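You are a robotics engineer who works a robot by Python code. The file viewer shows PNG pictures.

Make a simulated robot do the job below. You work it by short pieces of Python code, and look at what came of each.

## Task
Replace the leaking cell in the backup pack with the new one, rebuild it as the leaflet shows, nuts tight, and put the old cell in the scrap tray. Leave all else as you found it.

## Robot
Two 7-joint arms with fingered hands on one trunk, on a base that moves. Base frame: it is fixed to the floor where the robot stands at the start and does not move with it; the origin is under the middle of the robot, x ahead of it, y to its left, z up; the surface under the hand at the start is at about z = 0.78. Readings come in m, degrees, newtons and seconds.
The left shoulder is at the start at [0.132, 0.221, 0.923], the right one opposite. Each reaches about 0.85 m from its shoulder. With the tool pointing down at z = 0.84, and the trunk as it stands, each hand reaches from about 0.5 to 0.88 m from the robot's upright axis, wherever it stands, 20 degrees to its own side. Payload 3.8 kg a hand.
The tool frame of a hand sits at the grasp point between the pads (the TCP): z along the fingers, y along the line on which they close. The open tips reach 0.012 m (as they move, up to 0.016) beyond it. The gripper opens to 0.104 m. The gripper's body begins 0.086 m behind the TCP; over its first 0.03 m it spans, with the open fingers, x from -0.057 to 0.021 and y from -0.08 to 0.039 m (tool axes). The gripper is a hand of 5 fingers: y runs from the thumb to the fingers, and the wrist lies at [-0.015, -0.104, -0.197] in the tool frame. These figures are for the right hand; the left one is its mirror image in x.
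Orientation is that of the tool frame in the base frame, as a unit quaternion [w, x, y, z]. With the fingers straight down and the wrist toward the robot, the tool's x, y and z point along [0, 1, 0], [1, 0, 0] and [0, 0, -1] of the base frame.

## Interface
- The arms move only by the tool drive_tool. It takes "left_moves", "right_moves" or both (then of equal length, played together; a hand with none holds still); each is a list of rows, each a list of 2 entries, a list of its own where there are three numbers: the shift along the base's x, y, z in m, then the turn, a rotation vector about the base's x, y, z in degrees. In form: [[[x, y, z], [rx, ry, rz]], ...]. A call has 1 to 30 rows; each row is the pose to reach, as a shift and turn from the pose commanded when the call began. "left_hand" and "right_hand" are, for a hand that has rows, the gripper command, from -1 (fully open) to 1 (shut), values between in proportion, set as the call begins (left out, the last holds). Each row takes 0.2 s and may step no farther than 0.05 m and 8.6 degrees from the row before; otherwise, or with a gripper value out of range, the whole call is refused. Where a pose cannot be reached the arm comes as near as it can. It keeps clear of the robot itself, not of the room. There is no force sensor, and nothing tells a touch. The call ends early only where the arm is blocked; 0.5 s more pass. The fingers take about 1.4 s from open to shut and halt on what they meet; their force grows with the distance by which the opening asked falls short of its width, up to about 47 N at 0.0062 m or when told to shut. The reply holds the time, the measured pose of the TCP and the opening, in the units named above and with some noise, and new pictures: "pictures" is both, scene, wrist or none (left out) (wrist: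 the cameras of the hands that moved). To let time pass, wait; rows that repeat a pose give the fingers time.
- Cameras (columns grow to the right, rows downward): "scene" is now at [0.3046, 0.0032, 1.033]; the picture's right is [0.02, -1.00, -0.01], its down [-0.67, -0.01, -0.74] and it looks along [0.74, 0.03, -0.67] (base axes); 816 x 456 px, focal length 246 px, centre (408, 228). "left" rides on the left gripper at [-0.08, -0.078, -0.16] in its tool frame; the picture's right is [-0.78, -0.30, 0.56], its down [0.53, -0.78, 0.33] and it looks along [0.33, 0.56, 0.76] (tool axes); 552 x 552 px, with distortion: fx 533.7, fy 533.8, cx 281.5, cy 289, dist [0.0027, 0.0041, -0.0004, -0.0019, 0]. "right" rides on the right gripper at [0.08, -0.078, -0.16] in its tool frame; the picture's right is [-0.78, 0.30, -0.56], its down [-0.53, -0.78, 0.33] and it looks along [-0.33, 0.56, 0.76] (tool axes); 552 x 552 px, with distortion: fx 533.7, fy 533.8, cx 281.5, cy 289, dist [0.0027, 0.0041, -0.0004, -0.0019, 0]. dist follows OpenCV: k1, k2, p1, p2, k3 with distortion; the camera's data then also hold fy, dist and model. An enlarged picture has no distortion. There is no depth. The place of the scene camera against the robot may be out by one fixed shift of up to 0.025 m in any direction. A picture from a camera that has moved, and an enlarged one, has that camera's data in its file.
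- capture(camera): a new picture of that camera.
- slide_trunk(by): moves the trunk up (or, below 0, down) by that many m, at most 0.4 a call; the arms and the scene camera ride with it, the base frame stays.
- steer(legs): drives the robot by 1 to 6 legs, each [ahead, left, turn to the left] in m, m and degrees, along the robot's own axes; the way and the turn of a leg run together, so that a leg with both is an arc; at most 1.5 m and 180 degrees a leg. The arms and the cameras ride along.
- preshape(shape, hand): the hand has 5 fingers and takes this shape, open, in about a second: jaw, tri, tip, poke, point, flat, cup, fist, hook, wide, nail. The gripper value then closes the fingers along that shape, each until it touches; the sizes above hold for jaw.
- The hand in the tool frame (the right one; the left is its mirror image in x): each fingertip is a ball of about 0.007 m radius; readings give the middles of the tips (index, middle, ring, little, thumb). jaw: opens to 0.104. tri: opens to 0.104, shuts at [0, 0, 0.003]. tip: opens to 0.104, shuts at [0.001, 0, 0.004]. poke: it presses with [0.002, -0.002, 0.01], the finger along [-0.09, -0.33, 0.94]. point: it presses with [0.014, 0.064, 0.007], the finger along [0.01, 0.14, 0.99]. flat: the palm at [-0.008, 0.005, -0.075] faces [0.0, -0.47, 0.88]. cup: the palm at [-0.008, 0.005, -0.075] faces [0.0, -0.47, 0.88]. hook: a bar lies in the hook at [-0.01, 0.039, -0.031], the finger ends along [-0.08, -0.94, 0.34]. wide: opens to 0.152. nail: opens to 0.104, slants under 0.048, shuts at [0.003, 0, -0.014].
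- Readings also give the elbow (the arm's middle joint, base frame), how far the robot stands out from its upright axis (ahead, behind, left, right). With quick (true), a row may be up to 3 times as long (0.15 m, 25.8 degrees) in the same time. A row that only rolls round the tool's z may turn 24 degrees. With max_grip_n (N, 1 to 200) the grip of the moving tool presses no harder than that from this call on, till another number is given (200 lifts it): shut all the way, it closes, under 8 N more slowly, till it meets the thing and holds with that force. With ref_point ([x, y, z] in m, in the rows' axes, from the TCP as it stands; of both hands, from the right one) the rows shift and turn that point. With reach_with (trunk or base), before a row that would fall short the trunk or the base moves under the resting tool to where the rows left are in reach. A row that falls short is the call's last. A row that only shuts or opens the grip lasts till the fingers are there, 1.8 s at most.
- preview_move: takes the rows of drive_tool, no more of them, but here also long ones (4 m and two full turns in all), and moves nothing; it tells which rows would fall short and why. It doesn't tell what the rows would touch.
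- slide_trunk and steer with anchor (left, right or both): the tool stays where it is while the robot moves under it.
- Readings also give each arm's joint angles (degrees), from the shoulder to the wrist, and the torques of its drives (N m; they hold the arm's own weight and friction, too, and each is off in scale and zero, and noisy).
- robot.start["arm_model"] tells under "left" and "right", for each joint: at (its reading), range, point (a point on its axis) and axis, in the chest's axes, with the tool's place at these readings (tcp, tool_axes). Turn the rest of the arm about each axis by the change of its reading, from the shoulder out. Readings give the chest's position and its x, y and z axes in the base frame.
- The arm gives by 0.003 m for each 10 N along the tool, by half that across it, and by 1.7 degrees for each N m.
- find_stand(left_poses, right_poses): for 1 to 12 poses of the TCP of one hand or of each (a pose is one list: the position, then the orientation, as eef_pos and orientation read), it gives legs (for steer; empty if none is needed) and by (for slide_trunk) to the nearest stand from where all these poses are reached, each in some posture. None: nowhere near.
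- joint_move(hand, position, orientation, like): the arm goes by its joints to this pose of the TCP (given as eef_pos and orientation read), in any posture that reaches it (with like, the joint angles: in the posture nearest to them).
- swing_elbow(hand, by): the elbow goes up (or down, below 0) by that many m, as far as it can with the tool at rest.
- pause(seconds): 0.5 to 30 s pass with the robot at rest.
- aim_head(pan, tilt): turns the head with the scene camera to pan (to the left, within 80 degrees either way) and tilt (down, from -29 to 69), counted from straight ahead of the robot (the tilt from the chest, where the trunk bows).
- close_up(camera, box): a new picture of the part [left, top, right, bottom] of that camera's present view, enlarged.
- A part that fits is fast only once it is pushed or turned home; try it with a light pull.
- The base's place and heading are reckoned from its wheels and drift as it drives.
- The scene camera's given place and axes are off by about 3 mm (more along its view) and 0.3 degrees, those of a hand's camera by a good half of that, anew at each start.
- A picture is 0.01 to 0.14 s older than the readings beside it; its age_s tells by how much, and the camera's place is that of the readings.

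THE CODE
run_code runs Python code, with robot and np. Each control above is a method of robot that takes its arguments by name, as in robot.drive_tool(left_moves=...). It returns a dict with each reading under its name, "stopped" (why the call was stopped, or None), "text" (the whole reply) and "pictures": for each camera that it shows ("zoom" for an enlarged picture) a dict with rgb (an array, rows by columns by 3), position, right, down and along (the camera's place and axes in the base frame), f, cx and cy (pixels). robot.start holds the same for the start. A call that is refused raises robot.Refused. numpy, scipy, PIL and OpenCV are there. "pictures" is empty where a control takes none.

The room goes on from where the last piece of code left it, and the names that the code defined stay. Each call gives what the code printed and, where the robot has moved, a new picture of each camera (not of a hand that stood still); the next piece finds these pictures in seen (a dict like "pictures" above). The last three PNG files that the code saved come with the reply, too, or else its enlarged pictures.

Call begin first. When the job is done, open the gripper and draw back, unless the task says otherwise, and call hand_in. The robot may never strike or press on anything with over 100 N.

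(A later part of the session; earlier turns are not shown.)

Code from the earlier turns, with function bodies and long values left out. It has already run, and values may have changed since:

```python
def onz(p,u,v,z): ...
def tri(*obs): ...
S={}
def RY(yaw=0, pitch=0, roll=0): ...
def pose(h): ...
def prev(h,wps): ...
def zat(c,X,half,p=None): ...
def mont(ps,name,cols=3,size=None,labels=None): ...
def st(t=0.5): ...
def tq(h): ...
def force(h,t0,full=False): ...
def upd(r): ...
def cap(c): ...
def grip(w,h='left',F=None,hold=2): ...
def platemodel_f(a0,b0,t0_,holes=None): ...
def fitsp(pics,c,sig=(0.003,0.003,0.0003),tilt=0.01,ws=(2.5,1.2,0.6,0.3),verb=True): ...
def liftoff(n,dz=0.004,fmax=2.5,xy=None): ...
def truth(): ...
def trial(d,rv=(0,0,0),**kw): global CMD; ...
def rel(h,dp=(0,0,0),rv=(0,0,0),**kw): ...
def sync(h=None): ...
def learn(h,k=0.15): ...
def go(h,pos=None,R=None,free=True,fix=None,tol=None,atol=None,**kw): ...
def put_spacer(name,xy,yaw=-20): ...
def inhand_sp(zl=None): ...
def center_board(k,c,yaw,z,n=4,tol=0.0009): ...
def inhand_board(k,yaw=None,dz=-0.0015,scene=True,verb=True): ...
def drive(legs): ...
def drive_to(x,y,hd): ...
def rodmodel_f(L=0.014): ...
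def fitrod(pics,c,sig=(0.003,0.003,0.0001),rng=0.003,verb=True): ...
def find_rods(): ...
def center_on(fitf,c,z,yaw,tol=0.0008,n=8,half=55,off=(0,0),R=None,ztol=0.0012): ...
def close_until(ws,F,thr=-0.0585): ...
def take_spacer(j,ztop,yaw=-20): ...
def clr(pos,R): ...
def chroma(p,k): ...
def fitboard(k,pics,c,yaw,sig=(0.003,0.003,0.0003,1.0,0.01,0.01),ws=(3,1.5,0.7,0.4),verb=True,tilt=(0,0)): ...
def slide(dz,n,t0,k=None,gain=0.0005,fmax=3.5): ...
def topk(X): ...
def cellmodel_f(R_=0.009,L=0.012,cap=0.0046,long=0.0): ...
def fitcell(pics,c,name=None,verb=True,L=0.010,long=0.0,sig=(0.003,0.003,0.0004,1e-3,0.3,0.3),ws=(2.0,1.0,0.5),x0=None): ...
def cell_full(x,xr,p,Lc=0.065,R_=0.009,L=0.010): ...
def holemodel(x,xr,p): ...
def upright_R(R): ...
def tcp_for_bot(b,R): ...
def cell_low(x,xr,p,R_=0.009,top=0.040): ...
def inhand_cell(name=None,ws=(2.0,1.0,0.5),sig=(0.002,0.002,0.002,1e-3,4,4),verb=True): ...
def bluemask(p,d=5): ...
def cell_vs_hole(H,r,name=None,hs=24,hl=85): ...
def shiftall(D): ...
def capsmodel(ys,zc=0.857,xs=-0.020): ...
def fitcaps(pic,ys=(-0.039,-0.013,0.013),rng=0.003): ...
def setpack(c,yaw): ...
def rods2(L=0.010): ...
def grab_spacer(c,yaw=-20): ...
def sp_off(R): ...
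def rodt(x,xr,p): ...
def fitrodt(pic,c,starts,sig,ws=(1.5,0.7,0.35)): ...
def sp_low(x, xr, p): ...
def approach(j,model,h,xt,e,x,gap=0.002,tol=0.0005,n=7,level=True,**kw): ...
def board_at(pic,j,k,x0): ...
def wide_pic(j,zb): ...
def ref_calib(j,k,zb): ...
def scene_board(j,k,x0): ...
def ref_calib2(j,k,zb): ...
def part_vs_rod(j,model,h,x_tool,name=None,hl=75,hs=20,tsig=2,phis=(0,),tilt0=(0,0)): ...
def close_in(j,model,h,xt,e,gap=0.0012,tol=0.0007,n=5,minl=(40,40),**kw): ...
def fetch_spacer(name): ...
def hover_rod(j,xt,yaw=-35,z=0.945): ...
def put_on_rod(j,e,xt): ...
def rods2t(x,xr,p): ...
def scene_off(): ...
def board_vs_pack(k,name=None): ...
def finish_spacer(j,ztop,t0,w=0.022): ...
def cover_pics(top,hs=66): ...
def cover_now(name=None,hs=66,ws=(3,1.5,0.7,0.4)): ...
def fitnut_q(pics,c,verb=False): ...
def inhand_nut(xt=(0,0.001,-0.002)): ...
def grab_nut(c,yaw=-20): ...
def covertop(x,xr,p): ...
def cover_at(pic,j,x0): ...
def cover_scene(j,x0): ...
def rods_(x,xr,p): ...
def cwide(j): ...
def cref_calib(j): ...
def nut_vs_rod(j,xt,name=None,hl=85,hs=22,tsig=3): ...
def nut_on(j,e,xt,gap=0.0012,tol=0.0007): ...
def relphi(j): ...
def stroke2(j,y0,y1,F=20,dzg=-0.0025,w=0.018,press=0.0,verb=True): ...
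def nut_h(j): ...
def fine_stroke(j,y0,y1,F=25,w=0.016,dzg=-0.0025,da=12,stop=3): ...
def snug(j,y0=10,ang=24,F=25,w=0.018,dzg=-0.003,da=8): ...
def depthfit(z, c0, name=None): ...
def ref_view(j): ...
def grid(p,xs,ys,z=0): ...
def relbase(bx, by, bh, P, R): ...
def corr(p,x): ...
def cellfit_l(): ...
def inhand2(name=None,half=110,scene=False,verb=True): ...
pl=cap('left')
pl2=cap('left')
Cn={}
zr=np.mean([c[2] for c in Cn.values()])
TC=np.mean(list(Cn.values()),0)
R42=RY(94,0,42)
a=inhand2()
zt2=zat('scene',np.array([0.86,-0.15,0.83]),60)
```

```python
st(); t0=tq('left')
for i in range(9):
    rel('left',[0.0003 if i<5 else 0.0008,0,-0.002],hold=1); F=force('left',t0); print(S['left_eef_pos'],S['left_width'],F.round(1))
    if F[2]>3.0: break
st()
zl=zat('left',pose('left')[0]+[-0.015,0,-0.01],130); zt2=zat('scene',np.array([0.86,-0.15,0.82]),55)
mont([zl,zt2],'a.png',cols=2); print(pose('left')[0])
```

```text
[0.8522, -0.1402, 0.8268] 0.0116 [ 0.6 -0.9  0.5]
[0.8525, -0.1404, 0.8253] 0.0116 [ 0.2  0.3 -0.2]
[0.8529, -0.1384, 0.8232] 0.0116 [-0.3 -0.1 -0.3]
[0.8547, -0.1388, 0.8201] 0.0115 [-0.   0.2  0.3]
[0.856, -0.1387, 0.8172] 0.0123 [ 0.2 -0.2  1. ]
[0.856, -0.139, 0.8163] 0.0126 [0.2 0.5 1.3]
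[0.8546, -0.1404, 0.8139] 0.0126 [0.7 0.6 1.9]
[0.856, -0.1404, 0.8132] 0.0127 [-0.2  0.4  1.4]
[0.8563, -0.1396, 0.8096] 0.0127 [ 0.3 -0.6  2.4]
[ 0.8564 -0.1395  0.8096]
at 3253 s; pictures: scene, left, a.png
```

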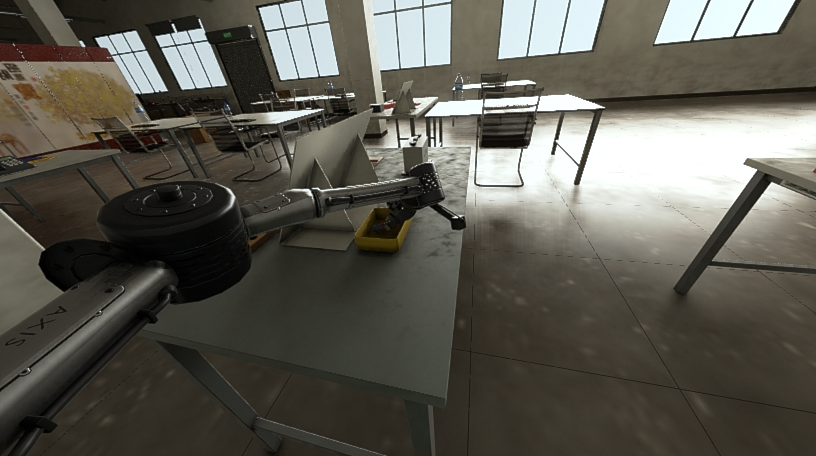

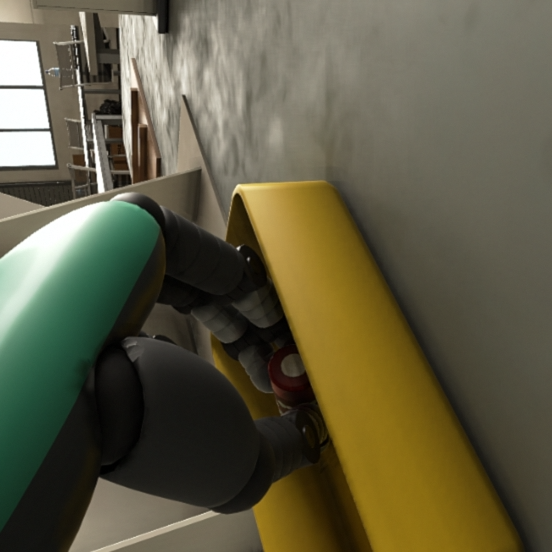

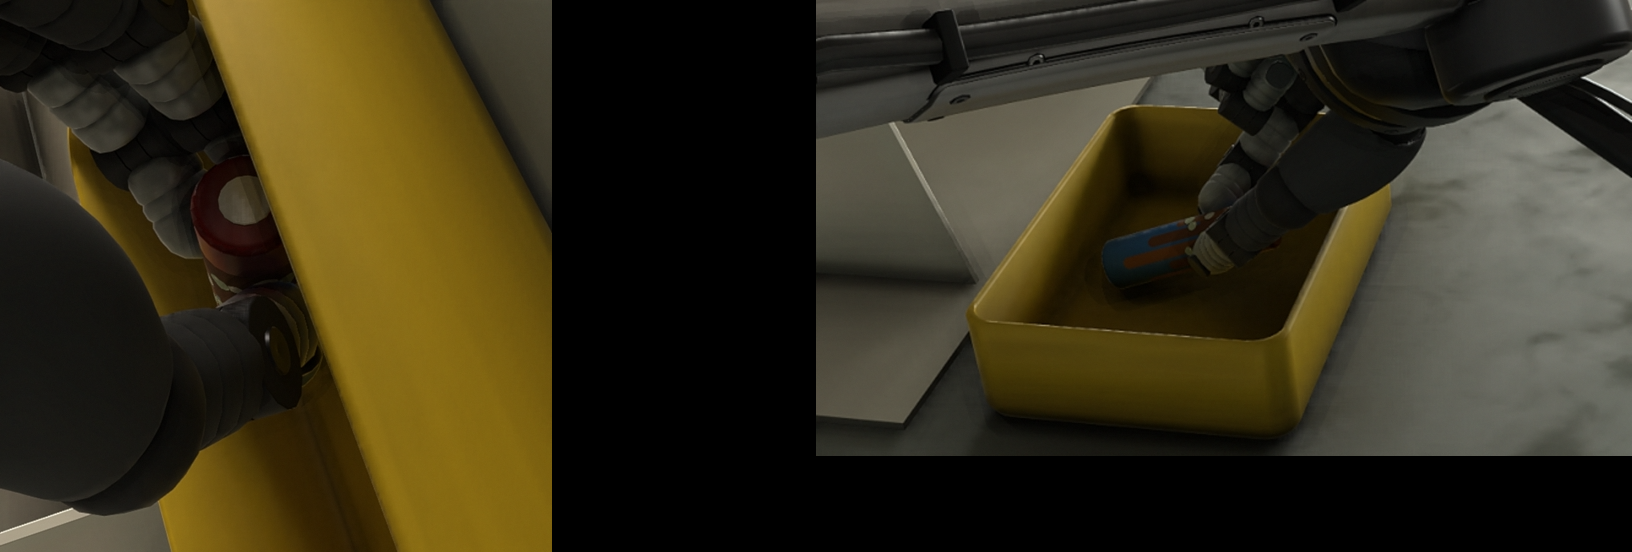

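```python
for i in range(2):
    rel('left',[0.0003,0,-0.0015],hold=1); F=force('left',t0); print(S['left_eef_pos'],S['left_width'],F.round(1))
    if F[2]>3.5: break
for w in (0.012,0.017,0.022,0.030):
    grip(w,F=8); st(); print(w,S['left_width'],force('left',t0).round(1))
z1=zat('scene',np.array([0.86,-0.15,0.82]),55)
rel('left',[0.002,0,0.06],step=0.006); st()
z2=zat('scene',np.array([0.86,-0.15,0.82]),55)
mont([z1,z2],'a.png',cols=2)
```

```text
[0.8572, -0.14, 0.8089] 0.0127 [ 0.6 -0.3  2.5]
[0.8579, -0.1399, 0.8074] 0.0129 [-0.4  0.2  1.3]
0.012 0.0129 [0.2 0.  0.6]
0.017 0.0143 [-0.2  0.2  0.5]
0.022 0.0204 [-0.1 -0.1  0.6]
0.03 0.0298 [-0.1 -0.   0.6]
at 3263 s; pictures: scene, left, a.png
```

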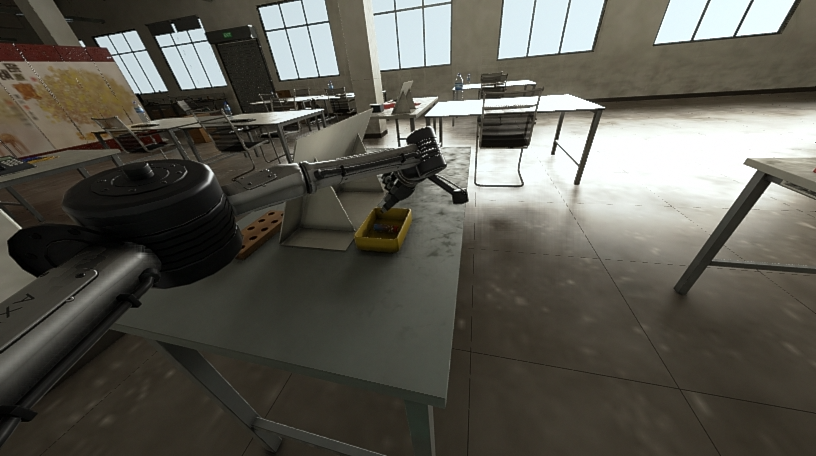

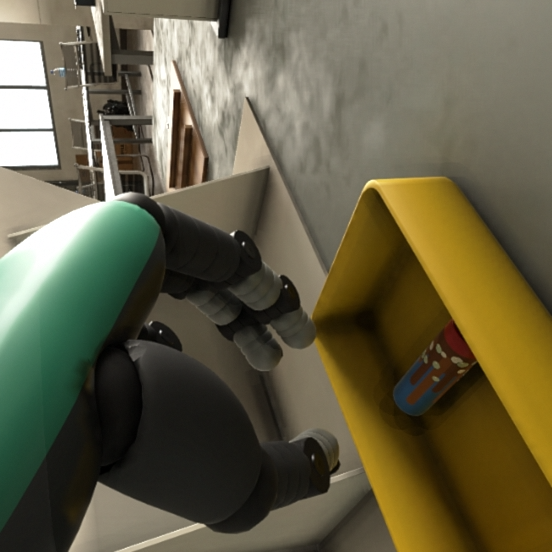

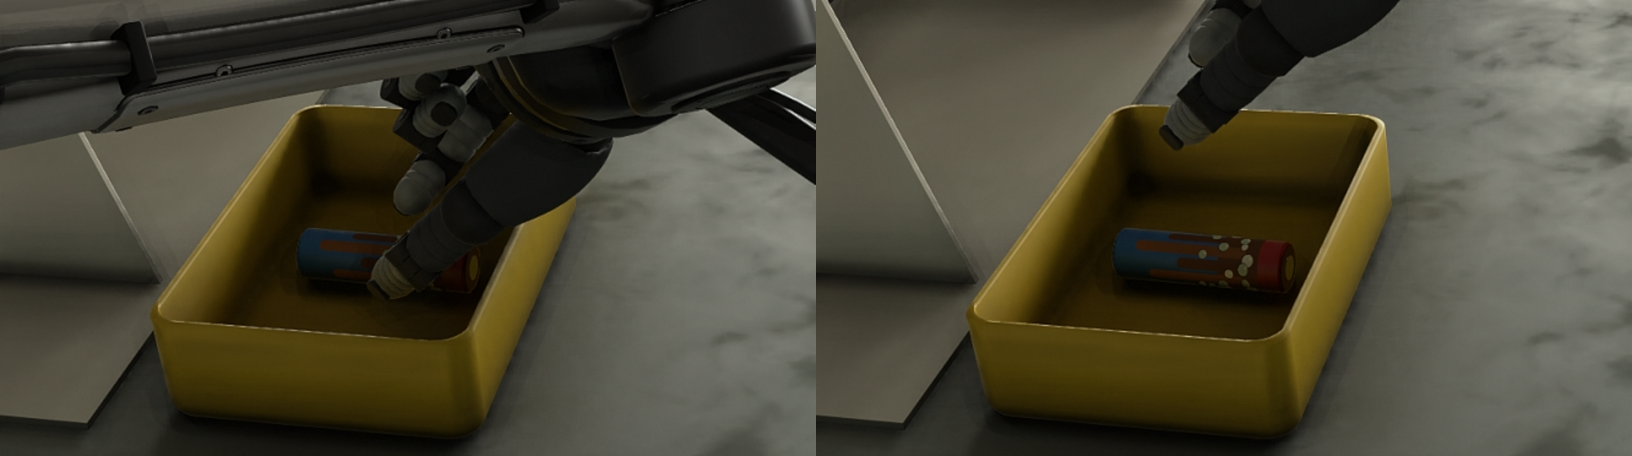

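```python
go('left',[0.875,-0.15,0.95],RY(94,0,25),step=0.015,astep=4)
go('left',[0.89,-0.31,1.00],RY(94,0,10),step=0.02,astep=4)
rel('left',grip=-1,hold=2,max_grip_n=200)
drive_to(1.16,-1.08,94); print(S['stopped'])
upd(robot.aim_head(pan=12,tilt=8)); st(2)
q=cap('scene')
zs=[zat('scene',np.array([0.82,0.38,0.84]),36,q),zat('scene',np.array([0.846,-0.145,0.80]),40,q),zat('scene',np.array([0.48,-0.2,0.80]),60,q)]
mont(zs+[q],'a.png',cols=2); print(S['left_eef_pos'],S['left_width'],S['right_eef_pos'],S['right_width'])
```

```text
base [ 1.1648 -1.0787 94.    ]
None
[0.9002, -0.5193, 1.0013] 0.099 [1.734, -0.6953, 1.0484] 0.104
at 3280 s; pictures: scene, right, left, a.png
```

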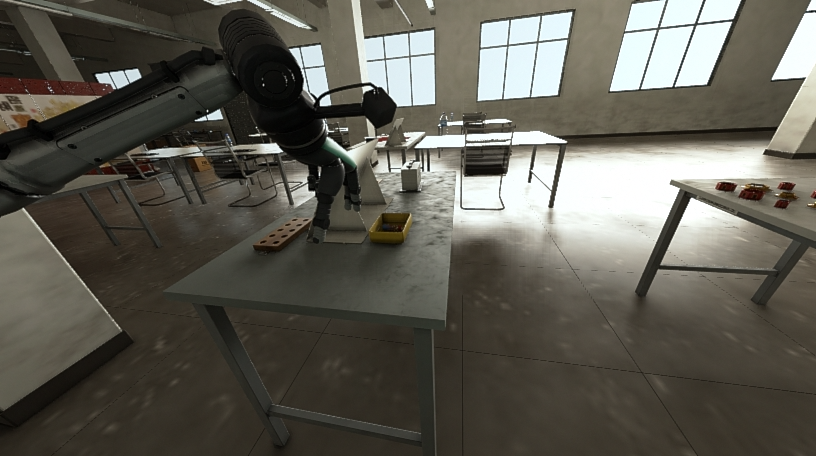

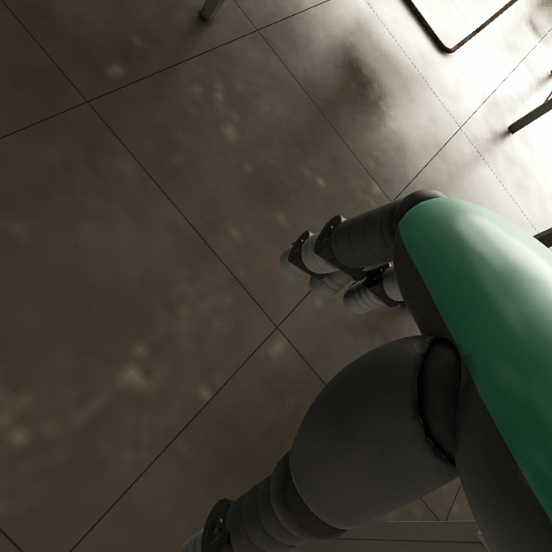

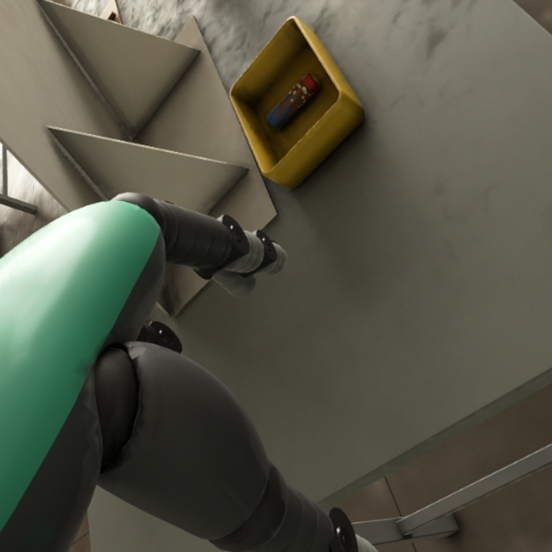

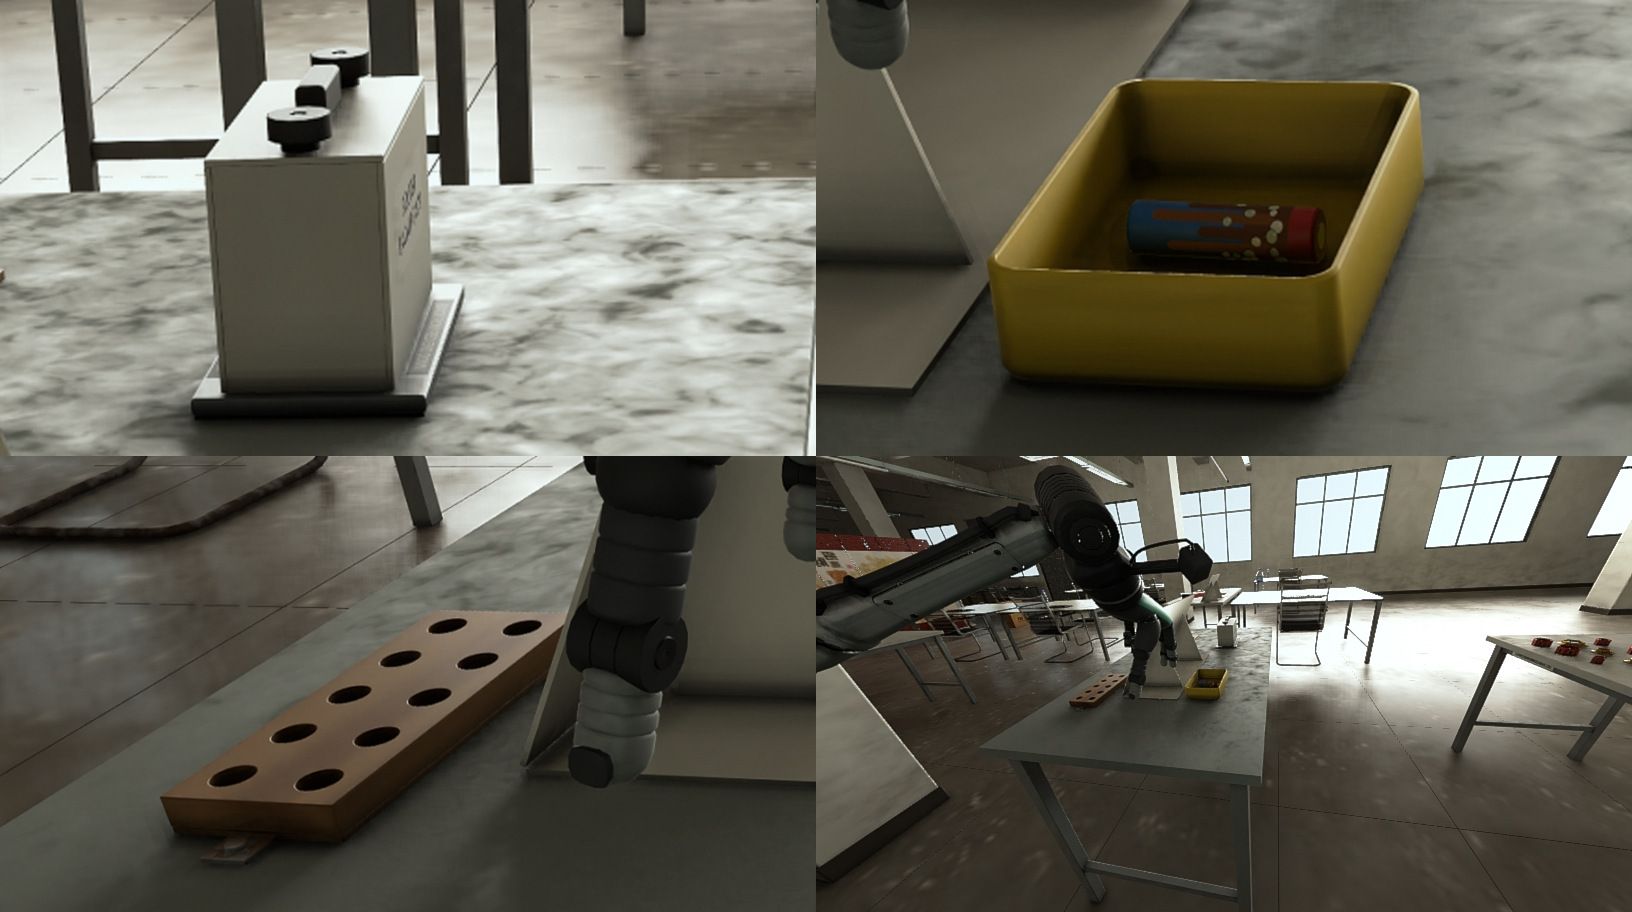

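Request:
hand_in()

```text
Handed in.
```

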